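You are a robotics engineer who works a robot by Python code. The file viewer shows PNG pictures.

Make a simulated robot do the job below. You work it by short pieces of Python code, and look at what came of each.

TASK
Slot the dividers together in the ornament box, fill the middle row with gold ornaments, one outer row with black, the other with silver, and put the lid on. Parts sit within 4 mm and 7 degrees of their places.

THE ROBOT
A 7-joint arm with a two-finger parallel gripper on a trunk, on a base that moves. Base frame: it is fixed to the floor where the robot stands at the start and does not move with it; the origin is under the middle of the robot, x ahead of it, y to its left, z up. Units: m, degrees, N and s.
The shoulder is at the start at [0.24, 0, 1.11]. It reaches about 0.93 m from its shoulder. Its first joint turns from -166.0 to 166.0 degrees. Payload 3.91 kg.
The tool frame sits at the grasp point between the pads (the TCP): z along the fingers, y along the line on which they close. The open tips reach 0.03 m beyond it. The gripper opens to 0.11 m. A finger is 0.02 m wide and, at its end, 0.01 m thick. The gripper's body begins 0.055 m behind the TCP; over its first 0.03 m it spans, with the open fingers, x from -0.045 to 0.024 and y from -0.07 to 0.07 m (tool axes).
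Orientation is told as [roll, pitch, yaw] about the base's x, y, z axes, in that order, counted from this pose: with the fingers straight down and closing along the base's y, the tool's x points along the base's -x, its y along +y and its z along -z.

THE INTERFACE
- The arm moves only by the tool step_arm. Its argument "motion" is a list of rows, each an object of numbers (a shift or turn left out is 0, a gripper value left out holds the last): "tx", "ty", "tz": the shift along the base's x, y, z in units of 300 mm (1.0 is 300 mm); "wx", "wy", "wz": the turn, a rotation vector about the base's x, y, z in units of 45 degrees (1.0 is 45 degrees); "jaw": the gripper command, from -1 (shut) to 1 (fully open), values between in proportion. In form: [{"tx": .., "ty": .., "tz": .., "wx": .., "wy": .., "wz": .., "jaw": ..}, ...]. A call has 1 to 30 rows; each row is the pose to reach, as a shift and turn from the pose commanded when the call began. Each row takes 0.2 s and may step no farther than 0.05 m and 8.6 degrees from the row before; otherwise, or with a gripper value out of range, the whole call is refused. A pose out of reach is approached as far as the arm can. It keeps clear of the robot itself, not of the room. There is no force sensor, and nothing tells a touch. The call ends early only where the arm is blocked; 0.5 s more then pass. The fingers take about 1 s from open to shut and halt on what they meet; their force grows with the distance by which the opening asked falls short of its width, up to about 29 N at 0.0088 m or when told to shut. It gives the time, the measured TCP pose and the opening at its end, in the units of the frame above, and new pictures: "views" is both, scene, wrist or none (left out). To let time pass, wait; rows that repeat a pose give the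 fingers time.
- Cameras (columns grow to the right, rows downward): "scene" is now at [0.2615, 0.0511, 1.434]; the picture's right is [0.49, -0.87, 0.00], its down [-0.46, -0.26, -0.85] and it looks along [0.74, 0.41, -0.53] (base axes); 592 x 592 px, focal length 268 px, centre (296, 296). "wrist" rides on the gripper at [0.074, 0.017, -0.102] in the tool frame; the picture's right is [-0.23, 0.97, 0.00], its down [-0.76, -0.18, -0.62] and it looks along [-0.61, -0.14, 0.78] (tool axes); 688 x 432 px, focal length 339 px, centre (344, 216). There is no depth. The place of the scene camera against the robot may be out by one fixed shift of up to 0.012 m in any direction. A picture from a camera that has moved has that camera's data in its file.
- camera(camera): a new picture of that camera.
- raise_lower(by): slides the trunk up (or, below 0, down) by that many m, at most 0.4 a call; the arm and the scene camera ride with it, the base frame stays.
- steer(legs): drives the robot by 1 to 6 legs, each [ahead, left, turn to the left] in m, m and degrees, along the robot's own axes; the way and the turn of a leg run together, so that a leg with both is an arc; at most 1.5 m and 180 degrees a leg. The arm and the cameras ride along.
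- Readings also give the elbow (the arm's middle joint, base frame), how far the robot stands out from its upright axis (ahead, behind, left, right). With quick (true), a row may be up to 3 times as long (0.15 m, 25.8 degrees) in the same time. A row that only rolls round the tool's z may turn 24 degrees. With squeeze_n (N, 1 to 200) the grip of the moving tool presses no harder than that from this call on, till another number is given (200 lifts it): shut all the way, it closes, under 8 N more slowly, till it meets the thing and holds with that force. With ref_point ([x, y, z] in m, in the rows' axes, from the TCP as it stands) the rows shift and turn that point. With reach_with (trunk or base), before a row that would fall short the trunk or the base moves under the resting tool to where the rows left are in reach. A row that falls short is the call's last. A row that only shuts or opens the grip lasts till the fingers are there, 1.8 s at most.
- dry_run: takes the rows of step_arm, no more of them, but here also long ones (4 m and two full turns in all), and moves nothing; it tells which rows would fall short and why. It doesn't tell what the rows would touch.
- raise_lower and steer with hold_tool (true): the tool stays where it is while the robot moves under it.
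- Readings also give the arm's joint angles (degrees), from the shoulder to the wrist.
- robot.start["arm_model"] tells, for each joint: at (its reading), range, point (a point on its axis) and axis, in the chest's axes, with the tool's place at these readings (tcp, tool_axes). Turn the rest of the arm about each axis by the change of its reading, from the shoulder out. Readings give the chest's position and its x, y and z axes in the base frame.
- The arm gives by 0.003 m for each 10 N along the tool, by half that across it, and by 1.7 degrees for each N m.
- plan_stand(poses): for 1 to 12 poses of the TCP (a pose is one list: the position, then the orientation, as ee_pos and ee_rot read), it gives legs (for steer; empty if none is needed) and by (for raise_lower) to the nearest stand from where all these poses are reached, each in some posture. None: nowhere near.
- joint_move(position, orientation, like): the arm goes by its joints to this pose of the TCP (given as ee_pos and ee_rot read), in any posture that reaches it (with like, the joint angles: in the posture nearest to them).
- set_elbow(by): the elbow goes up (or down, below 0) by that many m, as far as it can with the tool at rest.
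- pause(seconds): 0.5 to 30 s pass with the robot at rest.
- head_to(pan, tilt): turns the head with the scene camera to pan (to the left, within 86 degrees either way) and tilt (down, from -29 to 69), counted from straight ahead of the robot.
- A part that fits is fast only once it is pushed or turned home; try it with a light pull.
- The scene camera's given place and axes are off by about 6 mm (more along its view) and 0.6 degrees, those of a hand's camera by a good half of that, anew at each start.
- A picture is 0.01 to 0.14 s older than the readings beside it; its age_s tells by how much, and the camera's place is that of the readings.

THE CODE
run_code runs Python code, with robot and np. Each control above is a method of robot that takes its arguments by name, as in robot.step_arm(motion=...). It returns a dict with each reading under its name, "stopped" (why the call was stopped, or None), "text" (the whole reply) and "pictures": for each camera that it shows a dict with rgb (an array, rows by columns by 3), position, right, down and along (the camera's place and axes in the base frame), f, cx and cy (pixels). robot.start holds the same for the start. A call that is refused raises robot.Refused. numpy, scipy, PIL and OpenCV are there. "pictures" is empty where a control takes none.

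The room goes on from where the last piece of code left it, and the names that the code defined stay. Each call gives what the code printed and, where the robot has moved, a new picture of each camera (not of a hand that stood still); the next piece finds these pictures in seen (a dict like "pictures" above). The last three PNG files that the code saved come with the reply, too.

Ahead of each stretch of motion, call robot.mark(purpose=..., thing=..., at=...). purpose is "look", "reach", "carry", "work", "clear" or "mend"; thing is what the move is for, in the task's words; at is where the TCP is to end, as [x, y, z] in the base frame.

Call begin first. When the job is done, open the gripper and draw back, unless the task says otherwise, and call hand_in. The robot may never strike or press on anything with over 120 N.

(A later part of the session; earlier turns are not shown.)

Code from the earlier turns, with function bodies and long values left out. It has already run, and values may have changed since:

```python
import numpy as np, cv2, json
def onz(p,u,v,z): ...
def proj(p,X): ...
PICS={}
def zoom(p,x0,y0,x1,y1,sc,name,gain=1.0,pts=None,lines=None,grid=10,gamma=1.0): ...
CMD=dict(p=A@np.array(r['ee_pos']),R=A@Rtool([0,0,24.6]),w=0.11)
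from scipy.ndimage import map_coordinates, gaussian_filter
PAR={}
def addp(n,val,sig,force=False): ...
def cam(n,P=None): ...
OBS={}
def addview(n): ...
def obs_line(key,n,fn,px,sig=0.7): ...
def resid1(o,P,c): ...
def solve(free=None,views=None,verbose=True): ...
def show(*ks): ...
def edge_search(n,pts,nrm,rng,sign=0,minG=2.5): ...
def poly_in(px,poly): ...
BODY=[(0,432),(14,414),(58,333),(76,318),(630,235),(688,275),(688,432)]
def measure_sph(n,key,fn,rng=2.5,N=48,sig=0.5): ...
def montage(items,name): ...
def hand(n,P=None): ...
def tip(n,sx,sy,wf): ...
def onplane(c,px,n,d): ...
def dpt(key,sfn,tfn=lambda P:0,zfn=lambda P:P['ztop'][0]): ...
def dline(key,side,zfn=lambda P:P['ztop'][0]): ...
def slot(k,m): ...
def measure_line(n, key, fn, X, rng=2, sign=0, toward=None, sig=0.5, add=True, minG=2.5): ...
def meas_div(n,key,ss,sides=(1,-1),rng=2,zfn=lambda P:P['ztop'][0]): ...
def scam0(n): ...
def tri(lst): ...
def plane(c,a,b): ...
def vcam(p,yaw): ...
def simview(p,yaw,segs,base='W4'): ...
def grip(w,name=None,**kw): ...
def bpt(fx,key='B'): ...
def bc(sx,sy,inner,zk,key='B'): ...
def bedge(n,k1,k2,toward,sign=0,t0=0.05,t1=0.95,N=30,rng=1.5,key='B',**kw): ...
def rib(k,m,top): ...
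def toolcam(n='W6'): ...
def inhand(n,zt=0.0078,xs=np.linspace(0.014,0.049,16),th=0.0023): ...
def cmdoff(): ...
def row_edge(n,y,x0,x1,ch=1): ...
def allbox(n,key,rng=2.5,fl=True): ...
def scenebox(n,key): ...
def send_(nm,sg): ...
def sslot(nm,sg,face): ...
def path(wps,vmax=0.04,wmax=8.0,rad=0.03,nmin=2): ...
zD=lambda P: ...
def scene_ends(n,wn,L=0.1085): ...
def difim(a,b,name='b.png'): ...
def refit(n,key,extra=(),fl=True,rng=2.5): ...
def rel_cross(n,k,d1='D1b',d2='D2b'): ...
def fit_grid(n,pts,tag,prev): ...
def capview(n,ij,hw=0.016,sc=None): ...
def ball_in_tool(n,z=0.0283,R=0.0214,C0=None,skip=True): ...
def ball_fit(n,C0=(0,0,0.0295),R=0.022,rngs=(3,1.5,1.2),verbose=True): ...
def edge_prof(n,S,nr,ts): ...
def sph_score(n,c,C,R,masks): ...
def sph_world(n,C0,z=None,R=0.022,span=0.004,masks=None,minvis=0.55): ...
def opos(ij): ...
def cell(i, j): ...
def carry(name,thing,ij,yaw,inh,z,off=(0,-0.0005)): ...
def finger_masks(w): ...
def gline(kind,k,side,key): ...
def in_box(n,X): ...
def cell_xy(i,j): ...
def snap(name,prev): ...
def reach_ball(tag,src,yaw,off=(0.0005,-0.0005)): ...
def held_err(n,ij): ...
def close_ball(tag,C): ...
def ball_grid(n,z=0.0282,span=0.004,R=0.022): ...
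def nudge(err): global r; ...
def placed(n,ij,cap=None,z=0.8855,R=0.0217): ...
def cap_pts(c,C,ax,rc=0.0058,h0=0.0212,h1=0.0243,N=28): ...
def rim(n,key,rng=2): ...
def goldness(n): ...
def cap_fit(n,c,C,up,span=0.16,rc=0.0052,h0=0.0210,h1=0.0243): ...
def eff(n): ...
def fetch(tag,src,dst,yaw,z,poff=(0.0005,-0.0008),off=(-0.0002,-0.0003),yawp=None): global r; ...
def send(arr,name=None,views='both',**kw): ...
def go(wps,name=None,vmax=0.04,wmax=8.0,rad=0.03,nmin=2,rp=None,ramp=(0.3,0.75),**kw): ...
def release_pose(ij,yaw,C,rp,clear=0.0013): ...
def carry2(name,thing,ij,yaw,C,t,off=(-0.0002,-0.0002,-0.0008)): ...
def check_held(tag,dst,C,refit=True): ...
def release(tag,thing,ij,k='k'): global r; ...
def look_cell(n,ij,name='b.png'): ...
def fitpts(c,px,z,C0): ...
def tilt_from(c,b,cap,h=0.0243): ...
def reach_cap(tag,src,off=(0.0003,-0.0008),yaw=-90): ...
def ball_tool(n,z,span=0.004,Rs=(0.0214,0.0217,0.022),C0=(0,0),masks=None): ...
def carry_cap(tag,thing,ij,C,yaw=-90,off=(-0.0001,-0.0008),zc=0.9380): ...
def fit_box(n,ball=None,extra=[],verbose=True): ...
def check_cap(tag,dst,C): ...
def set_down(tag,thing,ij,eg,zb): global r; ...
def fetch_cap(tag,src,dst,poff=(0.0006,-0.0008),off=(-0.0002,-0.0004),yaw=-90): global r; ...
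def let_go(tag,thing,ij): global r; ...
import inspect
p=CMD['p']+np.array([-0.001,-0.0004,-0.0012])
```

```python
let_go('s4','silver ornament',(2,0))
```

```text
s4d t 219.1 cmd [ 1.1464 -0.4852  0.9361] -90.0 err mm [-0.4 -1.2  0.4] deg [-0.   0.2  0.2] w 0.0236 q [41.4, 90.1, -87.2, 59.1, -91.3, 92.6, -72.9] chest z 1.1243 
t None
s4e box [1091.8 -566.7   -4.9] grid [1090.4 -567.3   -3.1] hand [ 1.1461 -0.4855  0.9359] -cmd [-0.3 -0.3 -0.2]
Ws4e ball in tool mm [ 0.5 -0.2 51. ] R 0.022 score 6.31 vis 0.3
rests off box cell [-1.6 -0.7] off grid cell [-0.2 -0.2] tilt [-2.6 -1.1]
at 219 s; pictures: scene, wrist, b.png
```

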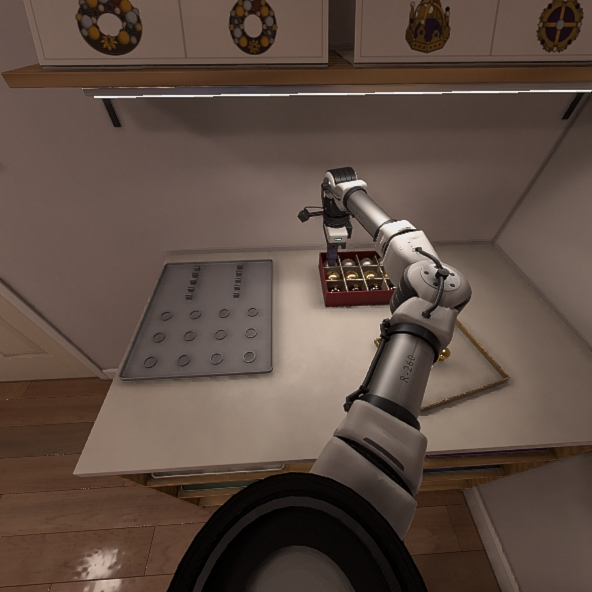

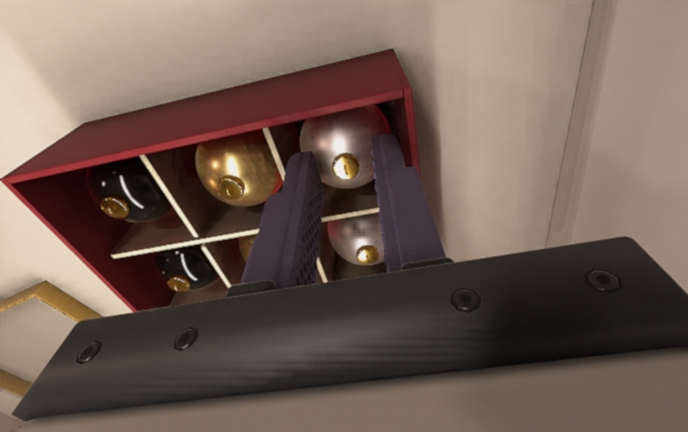

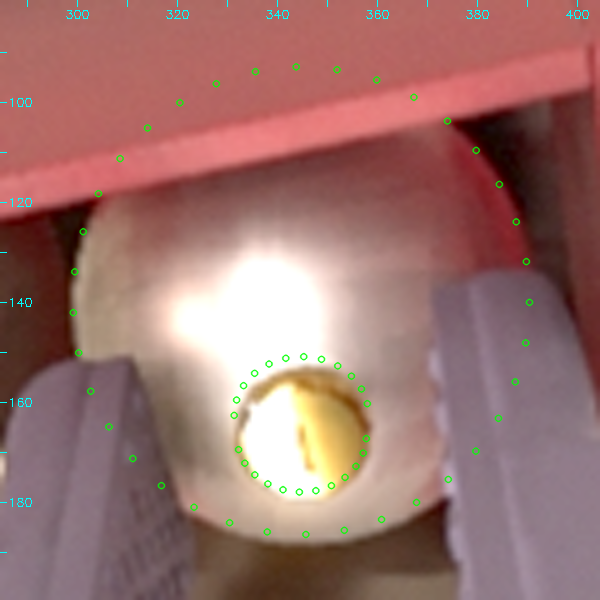

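```python
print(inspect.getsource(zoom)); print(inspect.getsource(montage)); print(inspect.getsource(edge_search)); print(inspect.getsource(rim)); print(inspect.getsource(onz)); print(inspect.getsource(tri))
print(list(PICS.keys()))
print({k:v for k,v in PAR.items() if not k.startswith('d') and not k.startswith('B_') and not k.startswith('G_')})
K=np.array([0.83,-0.70,0.89])
for n in PICS:
    if n[0]=='W':
        c=cam(n); 
        if (K-c['position'])@c['along']>0.02:
            px=proj(c,K[None])[0]
            if 0<px[0]<688 and 0<px[1]<340: print(n,px.round(),np.linalg.norm(K-c['position']).round(3))
```

```text
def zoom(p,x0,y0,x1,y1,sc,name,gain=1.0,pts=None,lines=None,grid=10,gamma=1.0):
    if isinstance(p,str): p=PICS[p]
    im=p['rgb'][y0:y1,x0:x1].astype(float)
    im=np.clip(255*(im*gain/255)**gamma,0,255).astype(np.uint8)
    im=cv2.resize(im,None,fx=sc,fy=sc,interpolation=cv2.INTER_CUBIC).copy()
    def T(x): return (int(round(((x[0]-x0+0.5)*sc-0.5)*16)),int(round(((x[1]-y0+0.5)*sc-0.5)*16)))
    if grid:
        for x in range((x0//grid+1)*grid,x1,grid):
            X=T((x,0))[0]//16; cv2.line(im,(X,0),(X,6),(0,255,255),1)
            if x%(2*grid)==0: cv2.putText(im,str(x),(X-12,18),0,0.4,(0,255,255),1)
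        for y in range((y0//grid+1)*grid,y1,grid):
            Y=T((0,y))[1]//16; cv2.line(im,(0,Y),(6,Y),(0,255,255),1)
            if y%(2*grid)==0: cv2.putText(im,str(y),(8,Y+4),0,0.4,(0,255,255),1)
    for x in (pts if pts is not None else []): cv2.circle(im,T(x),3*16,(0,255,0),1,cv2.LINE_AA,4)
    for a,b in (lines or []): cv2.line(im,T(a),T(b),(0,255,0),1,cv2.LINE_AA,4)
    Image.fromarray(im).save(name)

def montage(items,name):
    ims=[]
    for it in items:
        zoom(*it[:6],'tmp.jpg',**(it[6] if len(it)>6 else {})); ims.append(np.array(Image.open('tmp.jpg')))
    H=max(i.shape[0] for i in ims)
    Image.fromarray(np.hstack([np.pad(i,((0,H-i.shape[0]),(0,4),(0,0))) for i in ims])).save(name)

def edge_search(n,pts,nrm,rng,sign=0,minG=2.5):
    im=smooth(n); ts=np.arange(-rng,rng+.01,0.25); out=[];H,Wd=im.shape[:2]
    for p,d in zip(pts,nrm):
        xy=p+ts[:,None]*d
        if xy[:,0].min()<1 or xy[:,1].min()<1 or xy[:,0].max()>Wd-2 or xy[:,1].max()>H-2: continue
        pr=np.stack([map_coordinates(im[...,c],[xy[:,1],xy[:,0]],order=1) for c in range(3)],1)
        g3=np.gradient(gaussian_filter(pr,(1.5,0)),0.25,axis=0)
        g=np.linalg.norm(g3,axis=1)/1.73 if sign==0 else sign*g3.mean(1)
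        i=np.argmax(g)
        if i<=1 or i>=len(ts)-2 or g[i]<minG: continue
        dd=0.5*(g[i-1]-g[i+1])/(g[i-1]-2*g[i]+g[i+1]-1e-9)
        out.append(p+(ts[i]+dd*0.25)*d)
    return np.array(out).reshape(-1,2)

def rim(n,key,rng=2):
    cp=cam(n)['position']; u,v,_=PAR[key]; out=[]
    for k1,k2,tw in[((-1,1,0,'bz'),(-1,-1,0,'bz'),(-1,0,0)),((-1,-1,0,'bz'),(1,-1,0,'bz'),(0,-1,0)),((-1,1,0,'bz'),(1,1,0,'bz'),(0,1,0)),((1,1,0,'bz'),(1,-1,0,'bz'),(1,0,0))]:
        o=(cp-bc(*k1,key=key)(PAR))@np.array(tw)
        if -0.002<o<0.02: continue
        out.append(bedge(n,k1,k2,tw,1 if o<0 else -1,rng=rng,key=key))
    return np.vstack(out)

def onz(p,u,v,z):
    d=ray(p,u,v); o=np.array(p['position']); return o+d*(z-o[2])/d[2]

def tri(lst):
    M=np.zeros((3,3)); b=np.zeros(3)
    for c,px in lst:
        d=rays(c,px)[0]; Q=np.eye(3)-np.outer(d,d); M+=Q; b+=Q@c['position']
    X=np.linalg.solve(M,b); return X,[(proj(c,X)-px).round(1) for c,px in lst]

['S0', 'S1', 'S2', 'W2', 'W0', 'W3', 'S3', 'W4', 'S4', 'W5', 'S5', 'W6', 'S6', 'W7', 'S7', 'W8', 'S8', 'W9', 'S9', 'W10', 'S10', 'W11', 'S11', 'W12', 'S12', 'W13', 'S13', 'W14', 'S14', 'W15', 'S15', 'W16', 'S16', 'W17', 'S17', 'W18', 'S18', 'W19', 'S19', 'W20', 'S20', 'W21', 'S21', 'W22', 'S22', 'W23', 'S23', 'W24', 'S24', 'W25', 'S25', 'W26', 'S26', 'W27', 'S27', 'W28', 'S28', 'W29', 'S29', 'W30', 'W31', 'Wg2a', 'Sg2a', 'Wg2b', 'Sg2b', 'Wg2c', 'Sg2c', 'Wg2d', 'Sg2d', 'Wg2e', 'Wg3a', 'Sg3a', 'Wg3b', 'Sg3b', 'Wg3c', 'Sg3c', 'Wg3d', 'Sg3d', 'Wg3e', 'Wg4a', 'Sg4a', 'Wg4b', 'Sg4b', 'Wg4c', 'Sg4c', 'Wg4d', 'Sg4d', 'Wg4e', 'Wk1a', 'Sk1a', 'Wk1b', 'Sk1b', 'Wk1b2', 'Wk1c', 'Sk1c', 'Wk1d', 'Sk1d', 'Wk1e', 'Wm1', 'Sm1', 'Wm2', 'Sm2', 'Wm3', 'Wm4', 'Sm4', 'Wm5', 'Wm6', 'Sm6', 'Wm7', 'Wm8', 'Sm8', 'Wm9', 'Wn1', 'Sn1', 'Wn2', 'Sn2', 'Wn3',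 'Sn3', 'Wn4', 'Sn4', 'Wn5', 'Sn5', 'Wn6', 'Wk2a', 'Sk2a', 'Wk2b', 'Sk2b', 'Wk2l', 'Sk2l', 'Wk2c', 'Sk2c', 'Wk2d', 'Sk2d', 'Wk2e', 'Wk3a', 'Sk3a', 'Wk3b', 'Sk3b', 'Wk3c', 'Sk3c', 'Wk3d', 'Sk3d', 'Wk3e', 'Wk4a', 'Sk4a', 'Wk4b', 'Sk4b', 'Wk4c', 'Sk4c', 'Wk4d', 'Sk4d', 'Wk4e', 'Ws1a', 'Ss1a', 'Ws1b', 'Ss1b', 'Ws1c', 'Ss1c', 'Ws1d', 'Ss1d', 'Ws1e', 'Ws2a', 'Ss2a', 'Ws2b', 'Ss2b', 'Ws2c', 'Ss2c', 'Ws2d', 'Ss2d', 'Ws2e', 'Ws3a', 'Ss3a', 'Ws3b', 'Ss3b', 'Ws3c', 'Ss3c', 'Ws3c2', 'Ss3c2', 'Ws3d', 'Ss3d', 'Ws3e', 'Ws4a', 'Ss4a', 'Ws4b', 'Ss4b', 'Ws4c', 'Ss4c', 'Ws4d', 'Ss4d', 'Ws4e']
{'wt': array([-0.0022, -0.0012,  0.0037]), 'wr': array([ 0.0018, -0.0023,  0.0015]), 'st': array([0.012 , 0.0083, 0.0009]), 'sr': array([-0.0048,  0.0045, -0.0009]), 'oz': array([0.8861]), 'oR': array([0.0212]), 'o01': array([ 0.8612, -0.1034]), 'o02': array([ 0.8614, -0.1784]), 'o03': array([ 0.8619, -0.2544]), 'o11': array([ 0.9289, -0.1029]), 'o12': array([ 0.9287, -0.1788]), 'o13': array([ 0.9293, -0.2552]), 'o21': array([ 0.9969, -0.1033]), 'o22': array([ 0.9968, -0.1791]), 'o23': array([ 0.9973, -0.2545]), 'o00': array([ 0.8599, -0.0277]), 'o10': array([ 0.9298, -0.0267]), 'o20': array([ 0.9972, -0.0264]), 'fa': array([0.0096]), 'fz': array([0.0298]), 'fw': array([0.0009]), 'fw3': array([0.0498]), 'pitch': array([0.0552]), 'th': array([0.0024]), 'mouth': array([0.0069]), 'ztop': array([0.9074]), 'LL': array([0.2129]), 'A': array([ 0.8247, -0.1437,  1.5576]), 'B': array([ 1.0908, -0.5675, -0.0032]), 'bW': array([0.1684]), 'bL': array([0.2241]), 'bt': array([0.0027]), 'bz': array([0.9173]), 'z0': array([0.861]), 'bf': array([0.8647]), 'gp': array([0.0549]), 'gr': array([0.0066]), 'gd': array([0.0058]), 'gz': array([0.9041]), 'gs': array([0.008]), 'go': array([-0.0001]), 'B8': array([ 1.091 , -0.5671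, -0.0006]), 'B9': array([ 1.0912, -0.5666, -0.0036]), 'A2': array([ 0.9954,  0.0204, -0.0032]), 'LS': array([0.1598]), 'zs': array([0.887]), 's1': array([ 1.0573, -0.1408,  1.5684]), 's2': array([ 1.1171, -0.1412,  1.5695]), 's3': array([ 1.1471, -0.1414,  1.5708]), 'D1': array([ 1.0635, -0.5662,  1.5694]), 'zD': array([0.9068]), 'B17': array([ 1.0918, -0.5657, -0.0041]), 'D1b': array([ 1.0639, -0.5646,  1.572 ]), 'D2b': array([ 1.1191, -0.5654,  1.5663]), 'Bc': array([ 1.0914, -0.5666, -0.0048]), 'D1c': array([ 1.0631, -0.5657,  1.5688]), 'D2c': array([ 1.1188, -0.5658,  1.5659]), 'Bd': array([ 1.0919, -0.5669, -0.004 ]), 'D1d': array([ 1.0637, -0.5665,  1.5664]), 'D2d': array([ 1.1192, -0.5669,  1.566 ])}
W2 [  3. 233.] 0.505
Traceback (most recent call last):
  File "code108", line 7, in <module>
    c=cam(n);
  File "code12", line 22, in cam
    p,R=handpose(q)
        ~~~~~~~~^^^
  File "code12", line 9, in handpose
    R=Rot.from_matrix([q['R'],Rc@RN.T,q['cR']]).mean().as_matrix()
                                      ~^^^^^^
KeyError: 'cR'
at 219 s; pictures: none, as the robot has not moved
```

```python
for n in PICS:
    if n[0]=='W' and 'cR' in PICS[n]:
        c=cam(n); 
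        if (K-c['position'])@c['along']>0.02:
            px=proj(c,K[None])[0]
            if -30<px[0]<688 and 0<px[1]<400: print(n,px.round(),np.linalg.norm(K-c['position']).round(3),c['position'].round(3))
zoom('S10',360,295,530,425,6,'a.png',1.6,gamma=0.8)
zoom('W5',0,0,688,432,2,'b.png',1.1,grid=20)
zoom('W12',0,0,688,432,2,'c.png',1.1,grid=20)
```

```text
W2 [  3. 233.] 0.505 [ 0.685 -0.297  1.157]
W5 [263. 333.] 0.44 [ 1.006 -0.368  1.119]
W6 [180. 281.] 0.357 [ 1.036 -0.497  1.099]
W7 [124. 314.] 0.369 [ 1.08  -0.497  1.07 ]
W8 [118. 324.] 0.366 [ 1.08  -0.495  1.061]
W9 [ 84. 379.] 0.346 [ 1.08  -0.496  1.014]
W12 [ 71. 322.] 0.409 [ 1.134 -0.495  1.071]
W13 [ 65. 334.] 0.405 [ 1.135 -0.495  1.061]
W14 [ 24. 387.] 0.387 [ 1.136 -0.496  1.013]
W17 [483. 347.] 0.385 [ 1.163 -0.638  1.071]
W18 [493. 372.] 0.372 [ 1.162 -0.637  1.046]
W21 [544. 338.] 0.396 [ 1.162 -0.582  1.072]
W24 [604. 331.] 0.417 [ 1.163 -0.526  1.072]
W25 [648. 399.] 0.394 [ 1.164 -0.528  1.011]
W28 [-11. 292.] 0.338 [ 1.108 -0.576  1.037]
W29 [-11. 293.] 0.338 [ 1.108 -0.576  1.037]
W30 [-10. 292.] 0.338 [ 1.108 -0.576  1.037]
W31 [-10. 292.] 0.338 [ 1.108 -0.576  1.037]
Wg2c [ 51. 336.] 0.362 [ 1.108 -0.522  1.037]
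Wg2d [ 50. 336.] 0.361 [ 1.108 -0.521  1.037]
Wg2e [ 50. 336.] 0.362 [ 1.108 -0.522  1.037]
Wg3c [ 95. 370.] 0.392 [ 1.109 -0.468  1.037]
Wg3d [ 95. 370.] 0.39 [ 1.108 -0.469  1.037]
Wg3e [ 96. 369.] 0.391 [ 1.108 -0.469  1.037]
Wg4c [134. 397.] 0.427 [ 1.108 -0.412  1.038]
Wg4d [134. 398.] 0.426 [ 1.108 -0.412  1.037]
Wg4e [134. 398.] 0.426 [ 1.108 -0.413  1.038]
Wn1 [ 73. 246.] 0.289 [ 1.041 -0.589  1.054]
Wn2 [ 56. 263.] 0.281 [ 1.041 -0.589  1.038]
Wn3 [ 55. 276.] 0.292 [ 1.051 -0.579  1.038]
Wn4 [ 57. 280.] 0.294 [ 1.052 -0.576  1.038]
Wn5 [ 88. 242.] 0.315 [ 1.054 -0.576  1.074]
Wn6 [ 88. 242.] 0.315 [ 1.054 -0.576  1.074]
Wk2c [108. 326.] 0.319 [ 1.052 -0.523  1.037]
Wk2d [109. 329.] 0.319 [ 1.051 -0.522  1.035]
Wk2e [109. 329.] 0.319 [ 1.051 -0.522  1.035]
Wk3c [149. 365.] 0.352 [ 1.052 -0.468  1.035]
Wk3d [149. 365.] 0.352 [ 1.052 -0.468  1.035]
Wk3e [149. 365.] 0.352 [ 1.052 -0.468  1.034]
Wk4c [185. 395.] 0.393 [ 1.052 -0.409  1.035]
Wk4d [185. 395.] 0.393 [ 1.052 -0.409  1.035]
Wk4e [185. 396.] 0.393 [ 1.052 -0.409  1.034]
Ws2c [-14. 344.] 0.403 [ 1.162 -0.524  1.035]
Ws2d [-14. 345.] 0.403 [ 1.162 -0.523  1.035]
Ws2e [-15. 346.] 0.403 [ 1.162 -0.524  1.034]
Ws3c [ 40. 376.] 0.432 [ 1.164 -0.468  1.037]
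Ws3c2 [ 38. 378.] 0.43 [ 1.162 -0.469  1.034]
Ws3d [ 38. 378.] 0.43 [ 1.162 -0.469  1.034]
Ws3e [ 38. 379.] 0.43 [ 1.162 -0.469  1.034]
at 219 s; pictures: a.png, b.png, c.png
```

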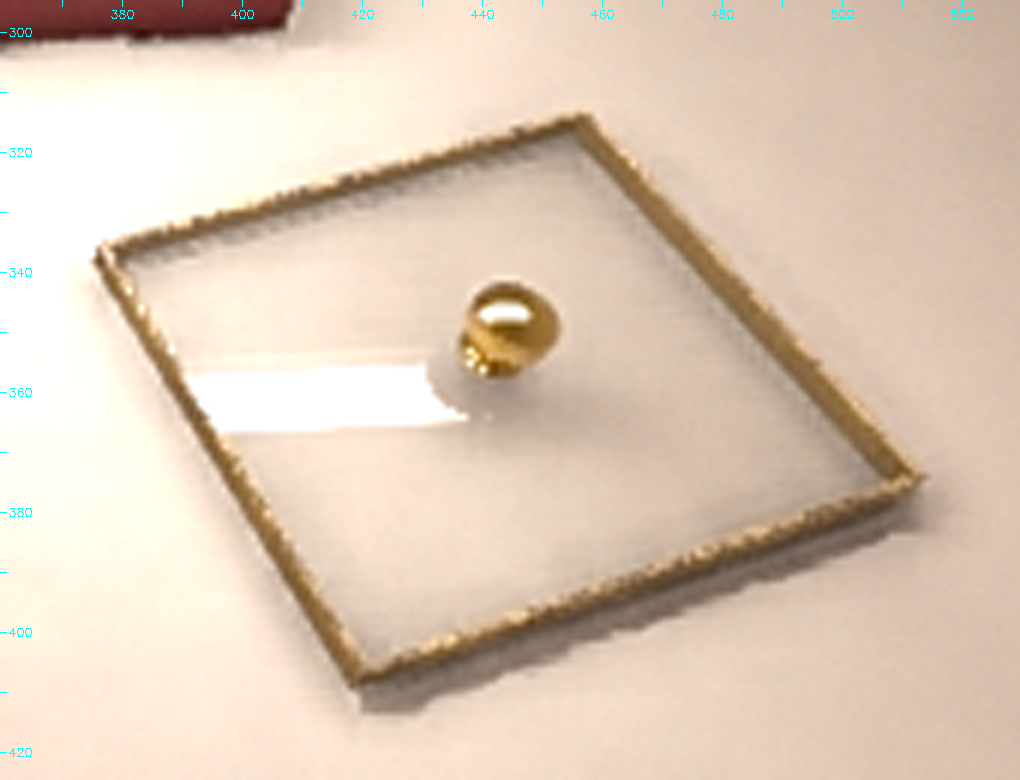

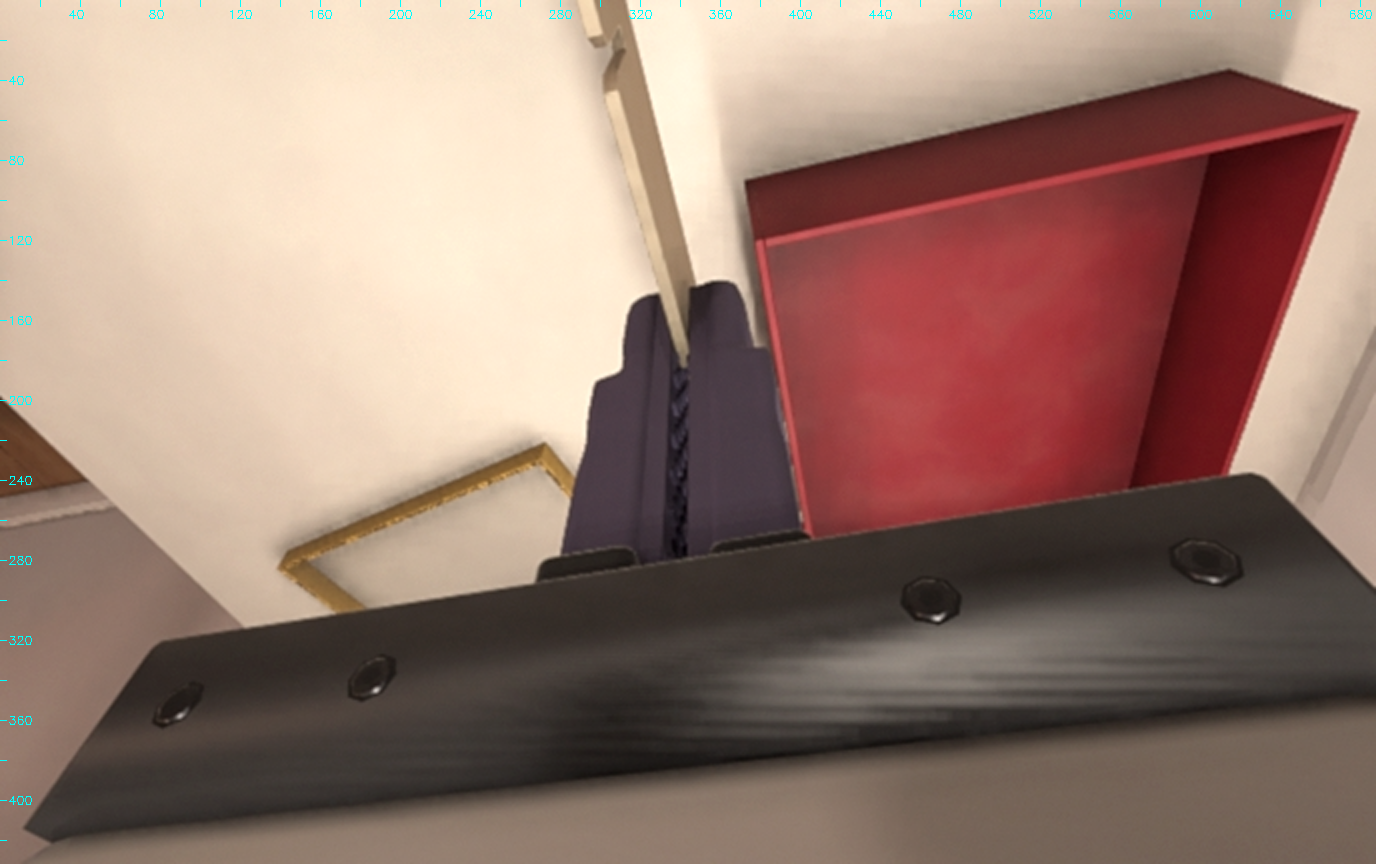

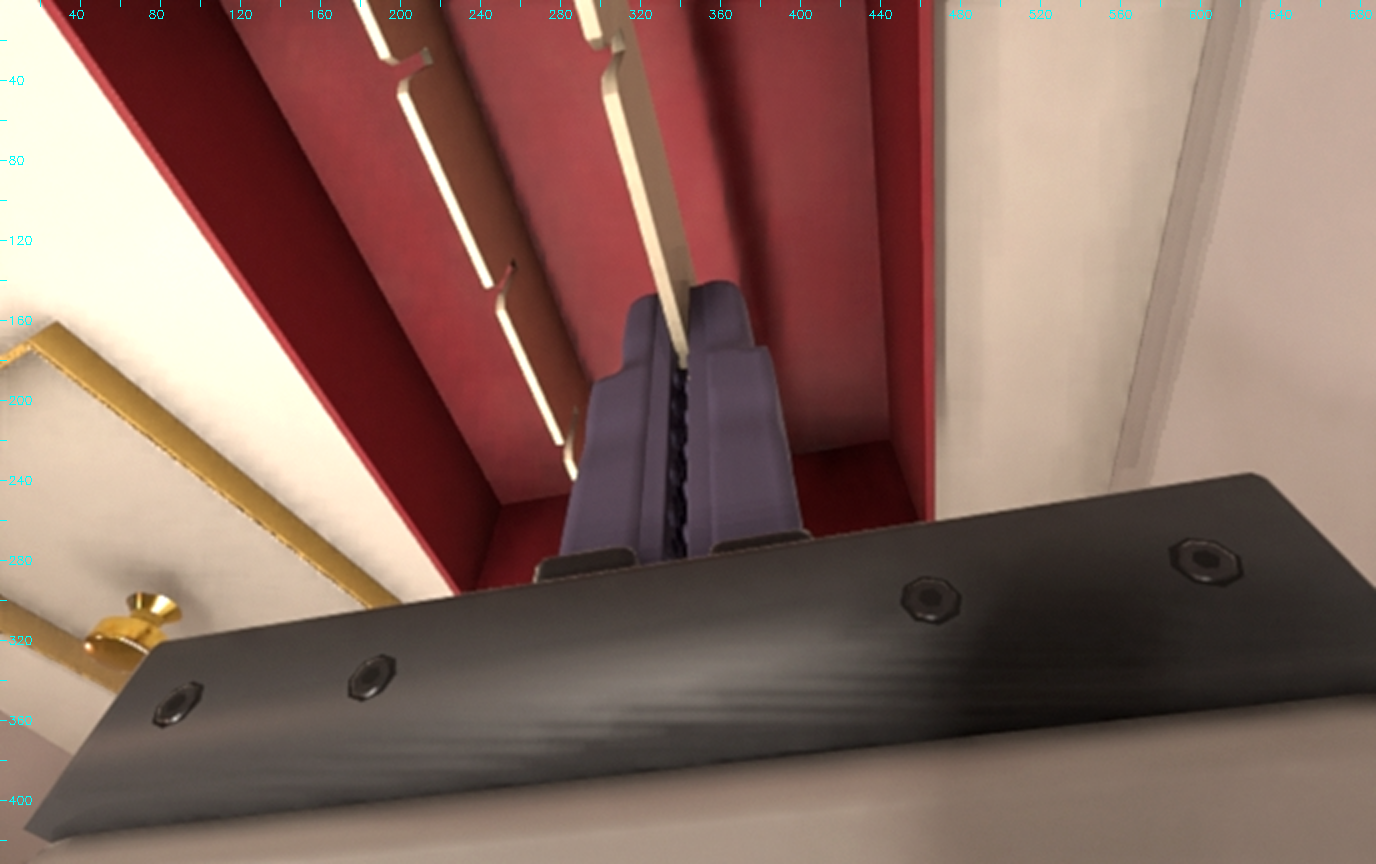

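```python
zoom('W6',0,110,300,340,5,'a.png',1.0)
zoom('Wn6',0,50,260,340,4,'b.png',1.0)
zoom('W17',400,180,688,300,5,'c.png',1.0)
```

```text
at 219 s; pictures: a.png, b.png, c.png
```

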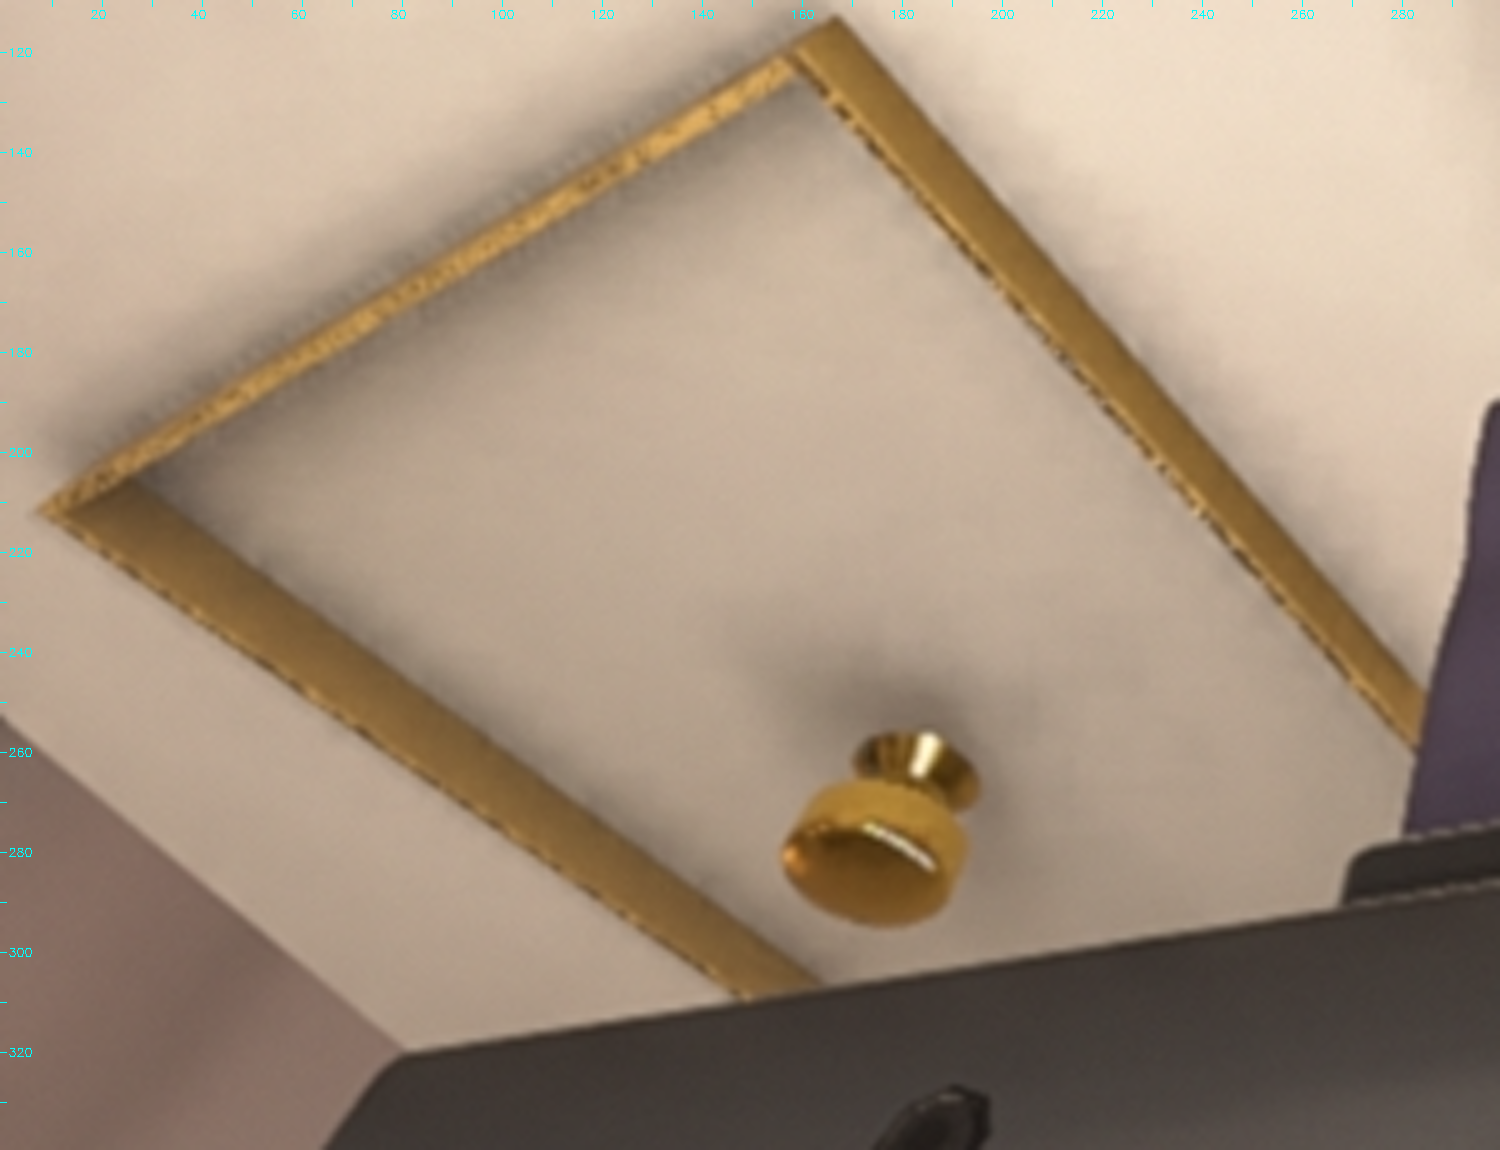

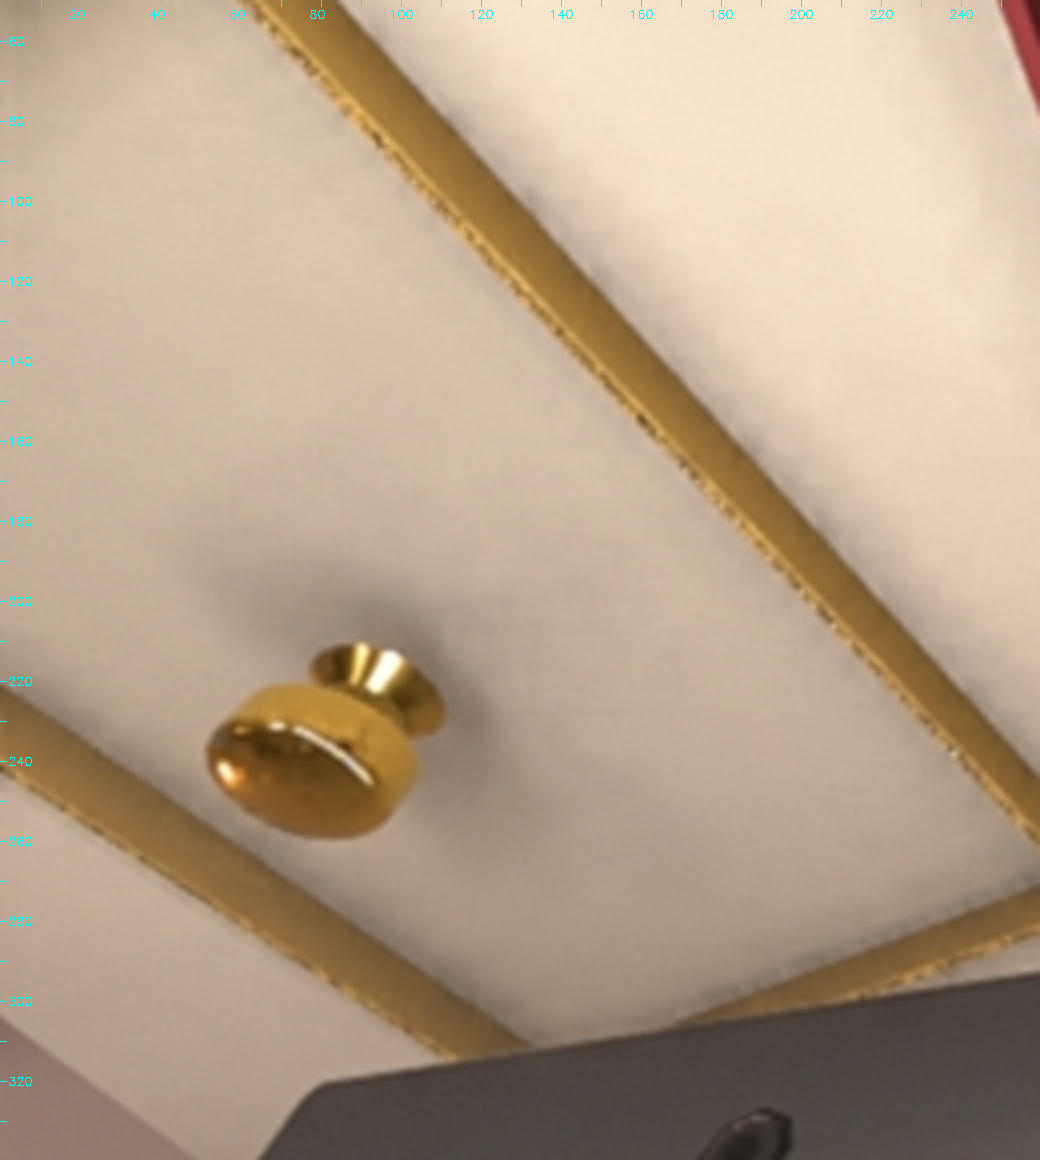

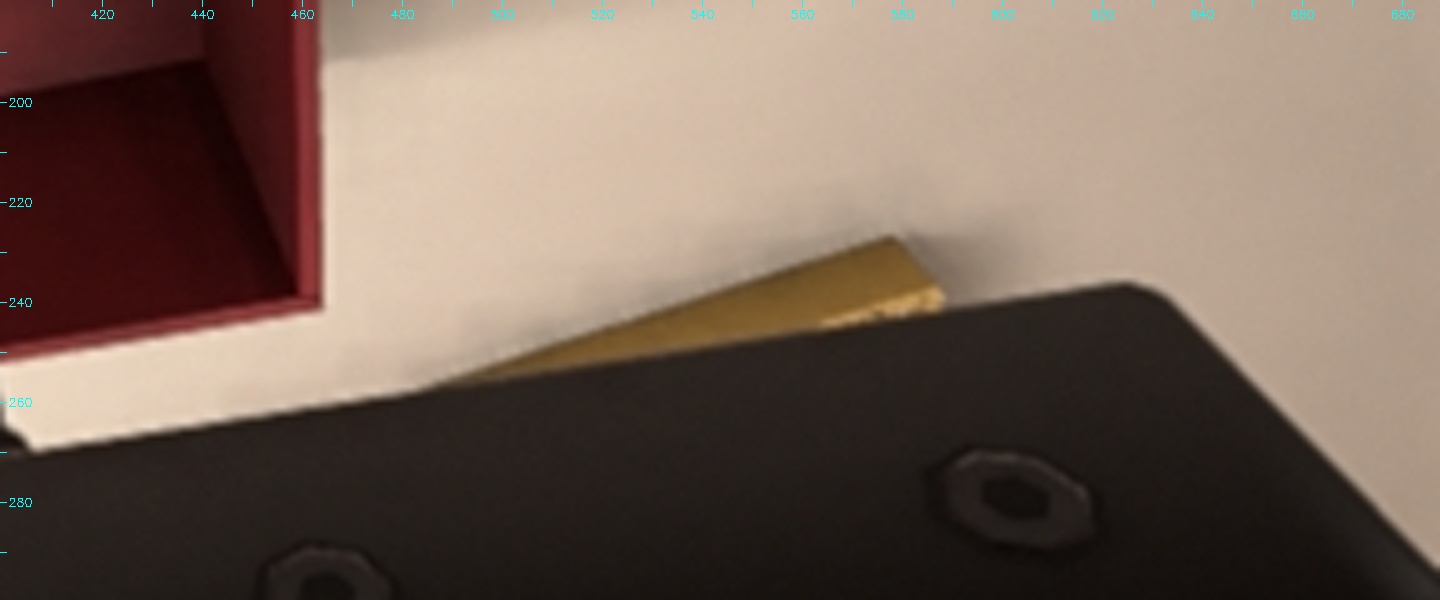

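```python
for n in['S10','W6','W5','W12','W17','Wn6']: addview(n)
print('FLtop',tri([(cam('S10'),(375.5,336.5)),(cam('W6'),(158,119.5))]))
print('FLbot',tri([(cam('W5'),(272,221)),(cam('W6'),(166.5,112.5)),(cam('W12'),(27,160))]), onz(cam('W6'),166.5,112.5,0.861))
print('NLtop',tri([(cam('S10'),(419,408.5)),(cam('W6'),(7,211.5)),(cam('W5'),(139,283))]))
print('FRtop',tri([(cam('S10'),(458,313)),(cam('W17'),(588.5,237.5))]),onz(cam('W17'),578,226.5,0.861))
print('NRtop',onz(cam('S10'),514,374.5,0.877))
print('knob',tri([(cam('S10'),(445,348.5)),(cam('W6'),(174.5,280)),(cam('Wn6'),(78,240))]))
print('base',tri([(cam('S10'),(441.5,353)),(cam('W6'),(183,264)),(cam('Wn6'),(94,222))]))
```

```text
FLtop (array([ 0.8867, -0.5588,  0.871 ]), [array([ 0.2, -0. ]), array([-0.3, -0.8])])
FLbot (array([ 0.8887, -0.5592,  0.8603]), [array([ 0. , -0.3]), array([0.2, 0.2]), array([-0.3,  0.2])]) [ 0.889  -0.5588  0.861 ]
NLtop (array([ 0.7154, -0.602 ,  0.8702]), [array([ 0.9, -0.5]), array([ 1. , -1.1]), array([-1.5, -0.6])])
FRtop (array([ 0.9433, -0.7864,  0.8734]), [array([-0.9,  0.3]), array([3.2, 0.8])]) [ 0.9461 -0.7821  0.861 ]
NRtop [ 0.7701 -0.8263  0.877 ]
knob (array([ 0.8304, -0.6935,  0.8948]), [array([-0.4,  0.2]), array([0.5, 1. ]), array([-0.2, -0.1])])
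base (array([ 0.8307, -0.6935,  0.8751]), [array([-0.5,  0.2]), array([0.3, 0.9]), array([0.1, 0.3])])
at 219 s; pictures: none, as the robot has not moved
```

```python
addp('L',[0.8305,-0.6935,np.radians(14.3)],[0.005,0.005,0.03],True)
addp('lW',0.177,0.005,True); addp('lL',0.232,0.005,True); addp('lt',0.0025,0.002,True); addp('lz',0.874,0.005,True); addp('lb',0.861,0.0004,True); addp('lbias',0.0,0.0003,True)
def lc(sx,sy,inner,zk,key='L'): return bpt(lambda P:(sx*(P['lW'][0]/2-inner*P['lt'][0]),sy*(P['lL'][0]/2-inner*P['lt'][0]),P[zk][0]),key)
def yel(n):
    q=PICS[n]
    if 'yl' not in q:
        im=gaussian_filter(q['rgb'].astype(float),(0.5,0.5,0)); q['yl']=im[...,2]
    return q['yl']
def edge_b(n,pts,nrm,rng,minG=4):
    # blue channel rises from gold to counter along nrm
    im=yel(n); ts=np.arange(-rng,rng+.01,0.25); out=[];H,Wd=im.shape[:2]
    for p,d in zip(pts,nrm):
        xy=p+ts[:,None]*d
        if xy[:,0].min()<1 or xy[:,1].min()<1 or xy[:,0].max()>Wd-2 or xy[:,1].max()>H-2: continue
        pr=map_coordinates(im,[xy[:,1],xy[:,0]],order=1); g=np.gradient(gaussian_filter(pr,1.5),0.25); i=np.argmax(g)
        if i<=1 or i>=len(ts)-2 or g[i]<minG: continue
        dd=0.5*(g[i-1]-g[i+1])/(g[i-1]-2*g[i]+g[i+1]-1e-9); out.append(p+(ts[i]+dd*0.25)*d)
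    return np.array(out).reshape(-1,2)
SIDES=[((-1,1),(-1,-1),(-1,0)),((-1,-1),(1,-1),(0,-1)),((-1,1),(1,1),(0,1)),((1,1),(1,-1),(1,0))]
def lid_edges(n,rng,key='L',inner_too=True):
    c=cam(n); a=PAR[key][2]; Rz=np.array([[np.cos(a),-np.sin(a),0],[np.sin(a),np.cos(a),0],[0,0,1]]); out=[]
    masks=[BODY]+finger_masks(PICS[n]['w']) if n[0]=='W' else []
    for k1,k2,tw in SIDES:
        T=Rz@np.r_[tw,0]; o=(c['position']-lc(*k1,0,'lz',key)(PAR))@T
        for inner in((0,1) if inner_too else (0,)):
            zk=('lb' if o>0 else 'lz') if inner==0 else ('lz' if o>0 else 'lb')
            f1,f2=lc(*k1,inner,zk,key),lc(*k2,inner,zk,key); X=f1(PAR)+(f2(PAR)-f1(PAR))*np.linspace(0.08,0.92,50)[:,None]
            ok=((X-c['position'])@c['along'])>0.02; X=X[ok]
            if len(X)<3: continue
            S=proj(c,X); t=S[-1]-S[0]; nr=np.array([t[1],-t[0]]); nr/=np.linalg.norm(nr)
            if (proj(c,X[len(X)//2]+T*(1-2*inner)*0.001)-S[len(X)//2])@nr<0: nr=-nr
            ok=np.ones(len(S),bool)
            for m in masks: ok&=~poly_in(S,m)
            e=edge_b(n,S[ok],np.tile(nr,(ok.sum(),1)),rng)
            kk=f'lid{k1}{k2}{inner}'; OBS.pop((n,kk),None)
            if len(e)>=5: obs_line(kk,n,lambda P,f1=f1,f2=f2:(f1(P),f2(P)),e,0.5); out.append(e)
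    return np.vstack(out) if out else np.zeros((0,2))
LV=['W5','W6','W7','W8','W12','Wn1','Wn6','Wk2c','Wk3c','Wk4c','S10','S3']
for rng in(4,2.5,1.5):
    E={n:lid_edges(n,rng) for n in LV}
    solve(['L','lW','lL','lt','lz','lb'],LV,False)
    show('L','lW','lL','lt','lz','lb')
for (n,k),o in OBS.items():
    if k.startswith('lid'): e=resid1(o,PAR,cam(n)); print(n,k,len(e),np.median(e).round(2),e.std().round(2))
zoom('W6',0,100,300,340,4,'a.png',1.0,pts=E['W6']); zoom('S10',360,295,530,425,6,'b.png',1.3,pts=E['S10'])
```

```text
L [ 829.7 -694.6  240.3] +- [0.1 0.1 0.9]
lW [177.3] +- [0.2]
lL [232.8] +- [0.2]
lt [2.1] +- [0.1]
lz [872.2] +- [0.1]
lb [858.4] +- [0.1]
L [ 829.7 -694.7  240.5] +- [0.1 0.1 0.9]
lW [177.6] +- [0.2]
lL [233.1] +- [0.2]
lt [2.3] +- [0.1]
lz [872.] +- [0.1]
lb [858.5] +- [0.1]
L [ 829.8 -694.7  240.4] +- [0.1 0.1 0.9]
lW [177.6] +- [0.2]
lL [233.2] +- [0.2]
lt [2.4] +- [0.1]
lz [872.1] +- [0.1]
lb [858.5] +- [0.1]
W5 lid(-1, 1)(-1, -1)0 5 -0.06 0.15
W5 lid(-1, 1)(-1, -1)1 9 -0.43 0.06
W5 lid(-1, 1)(1, 1)0 50 -0.0 0.11
W5 lid(-1, 1)(1, 1)1 48 -0.16 0.28
W6 lid(-1, 1)(-1, -1)0 32 -0.02 0.11
W6 lid(-1, 1)(-1, -1)1 36 -0.35 0.09
W6 lid(-1, 1)(1, 1)0 50 -0.89 0.35
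W6 lid(-1, 1)(1, 1)1 42 0.5 0.35
W6 lid(1, 1)(1, -1)0 32 -0.13 0.1
W6 lid(1, 1)(1, -1)1 32 -0.19 0.18
W7 lid(-1, 1)(-1, -1)0 16 -0.11 0.27
W7 lid(-1, 1)(-1, -1)1 22 -0.26 0.1
W7 lid(-1, 1)(1, 1)0 30 -0.56 0.73
W7 lid(-1, 1)(1, 1)1 25 0.53 0.83
W7 lid(1, 1)(1, -1)0 39 0.16 0.08
W7 lid(1, 1)(1, -1)1 35 0.0 0.26
W8 lid(-1, 1)(-1, -1)0 14 -0.07 0.24
W8 lid(-1, 1)(-1, -1)1 17 -0.39 0.11
W8 lid(-1, 1)(1, 1)0 27 0.34 0.36
W8 lid(-1, 1)(1, 1)1 22 -0.34 0.42
W8 lid(1, 1)(1, -1)0 36 -0.05 0.15
W8 lid(1, 1)(1, -1)1 32 -0.17 0.21
W12 lid(-1, 1)(-1, -1)0 13 0.02 0.15
W12 lid(-1, 1)(-1, -1)1 11 -0.22 0.08
W12 lid(-1, 1)(1, 1)0 6 -0.82 0.6
W12 lid(1, 1)(1, -1)0 39 0.24 0.07
W12 lid(1, 1)(1, -1)1 35 0.11 0.19
Wn1 lid(-1, 1)(-1, -1)0 19 0.19 0.16
Wn1 lid(-1, 1)(-1, -1)1 27 -0.09 0.14
Wn1 lid(-1, -1)(1, -1)1 19 -0.4 0.06
Wn1 lid(1, 1)(1, -1)0 49 -0.02 0.09
Wn1 lid(1, 1)(1, -1)1 50 -0.1 0.44
Wn6 lid(-1, 1)(-1, -1)0 26 0.5 0.21
Wn6 lid(-1, 1)(-1, -1)1 33 0.18 0.1
Wn6 lid(-1, -1)(1, -1)0 9 0.05 0.23
Wn6 lid(-1, -1)(1, -1)1 33 0.04 0.1
Wn6 lid(-1, 1)(1, 1)1 6 0.1 0.26
Wn6 lid(1, 1)(1, -1)0 50 0.33 0.09
Wn6 lid(1, 1)(1, -1)1 50 0.17 0.32
Wk2c lid(-1, 1)(-1, -1)0 11 -0.19 0.08
Wk2c lid(-1, 1)(-1, -1)1 15 -0.53 0.1
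Wk2c lid(-1, 1)(1, 1)0 9 0.63 0.24
Wk2c lid(-1, 1)(1, 1)1 11 -0.52 0.6
Wk2c lid(1, 1)(1, -1)0 37 -0.39 0.08
Wk2c lid(1, 1)(1, -1)1 33 -0.58 0.15
Wk3c lid(-1, 1)(-1, -1)0 10 0.46 0.11
Wk3c lid(-1, 1)(-1, -1)1 13 -0.03 0.15
Wk3c lid(-1, 1)(1, 1)0 39 0.23 0.12
Wk3c lid(-1, 1)(1, 1)1 35 0.02 0.49
Wk3c lid(1, 1)(1, -1)0 22 0.38 0.09
Wk3c lid(1, 1)(1, -1)1 18 0.19 0.12
Wk4c lid(-1, 1)(1, 1)0 50 0.24 0.1
Wk4c lid(-1, 1)(1, 1)1 44 0.12 0.49
Wk4c lid(1, 1)(1, -1)0 7 0.73 0.02
S10 lid(-1, 1)(-1, -1)0 50 0.95 0.18
S10 lid(-1, 1)(-1, -1)1 50 0.34 0.52
S10 lid(-1, -1)(1, -1)0 50 0.03 0.26
S10 lid(-1, -1)(1, -1)1 50 0.64 0.07
S10 lid(-1, 1)(1, 1)0 50 0.09 0.08
S10 lid(-1, 1)(1, 1)1 50 -0.54 0.31
S10 lid(1, 1)(1, -1)0 50 -0.3 0.28
S10 lid(1, 1)(1, -1)1 50 -0.62 0.28
S3 lid(-1, 1)(-1, -1)0 50 0.93 0.16
S3 lid(-1, 1)(-1, -1)1 50 0.3 0.47
S3 lid(-1, -1)(1, -1)0 50 -0.07 0.37
S3 lid(-1, -1)(1, -1)1 50 0.13 0.09
S3 lid(-1, 1)(1, 1)0 12 -0.32 0.39
S3 lid(-1, 1)(1, 1)1 16 -0.38 0.55
S3 lid(1, 1)(1, -1)0 28 -0.12 0.35
S3 lid(1, 1)(1, -1)1 30 -0.29 0.44
at 219 s; pictures: a.png, b.png
```

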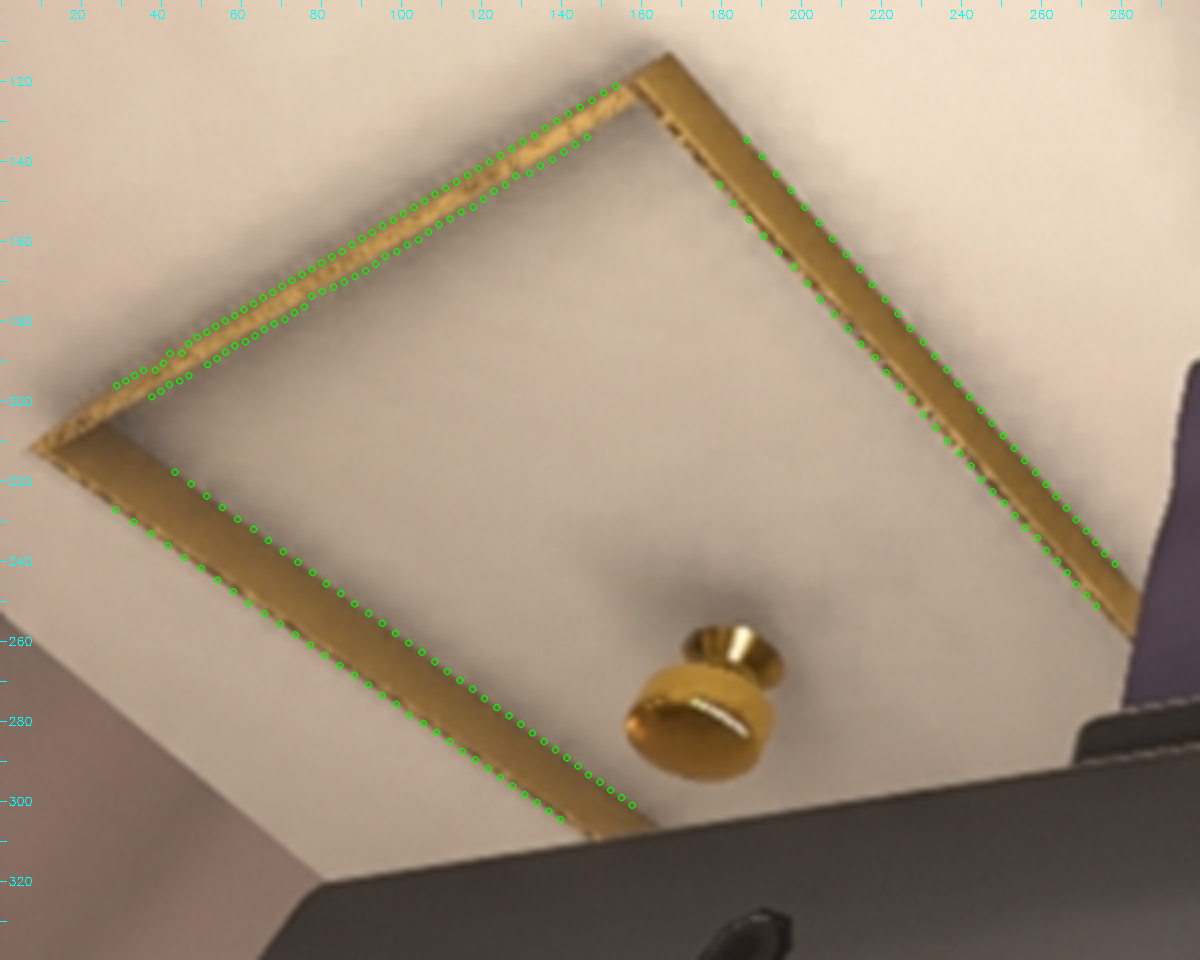

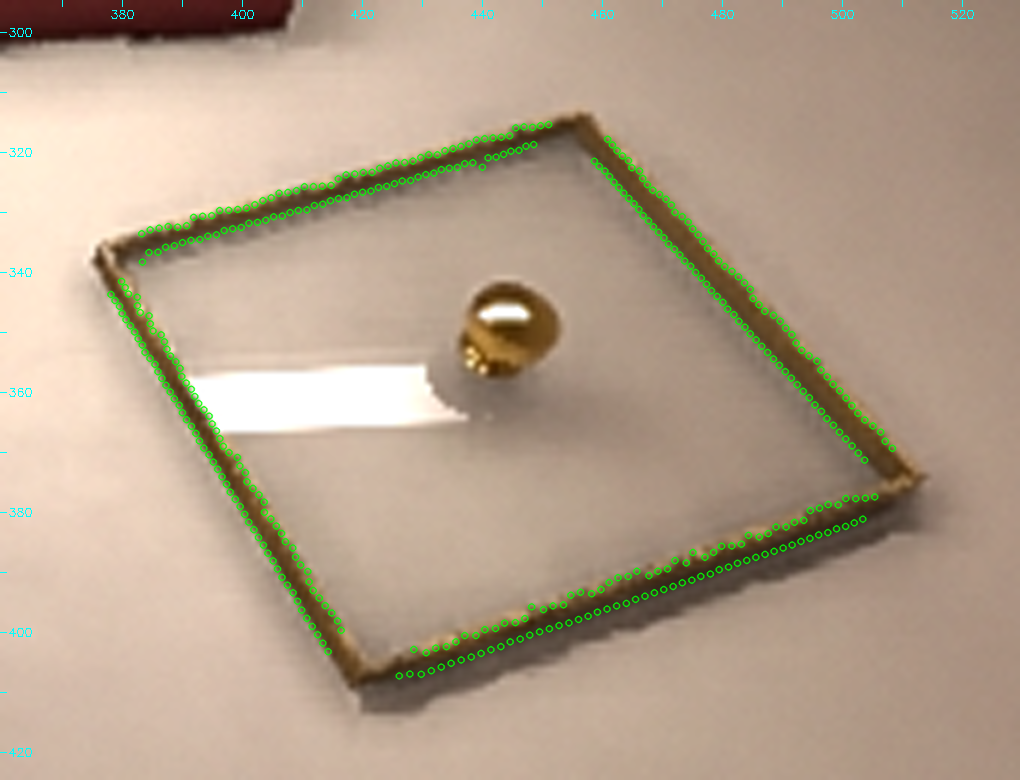

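```python
def circ(cx,cy,z,R,N=48): t=np.linspace(0,2*np.pi,N,endpoint=False); return np.c_[cx+R*np.cos(t),cy+R*np.sin(t),np.full(N,z)]
kx,ky=0.8302,-0.6942
items=[]
for n in['W6','Wn6','Wn1','W12']:
    c=cam(n); px=proj(c,np.array([[kx,ky,0.888]]))[0].astype(int)
    pts=np.vstack([proj(c,circ(kx,ky,z,R,24)) for z,R in((0.873,0.0105),(0.8895,0.0145),(0.898,0.0145))])
    items.append((n,max(0,px[0]-40),px[1]-35,px[0]+40,px[1]+35,6,dict(pts=pts)))
montage(items[:2],'a.png'); montage(items[2:],'b.png')
montage([it[:6] for it in items[:3]],'c.png')
```

```text
at 219 s; pictures: a.png, b.png, c.png
```

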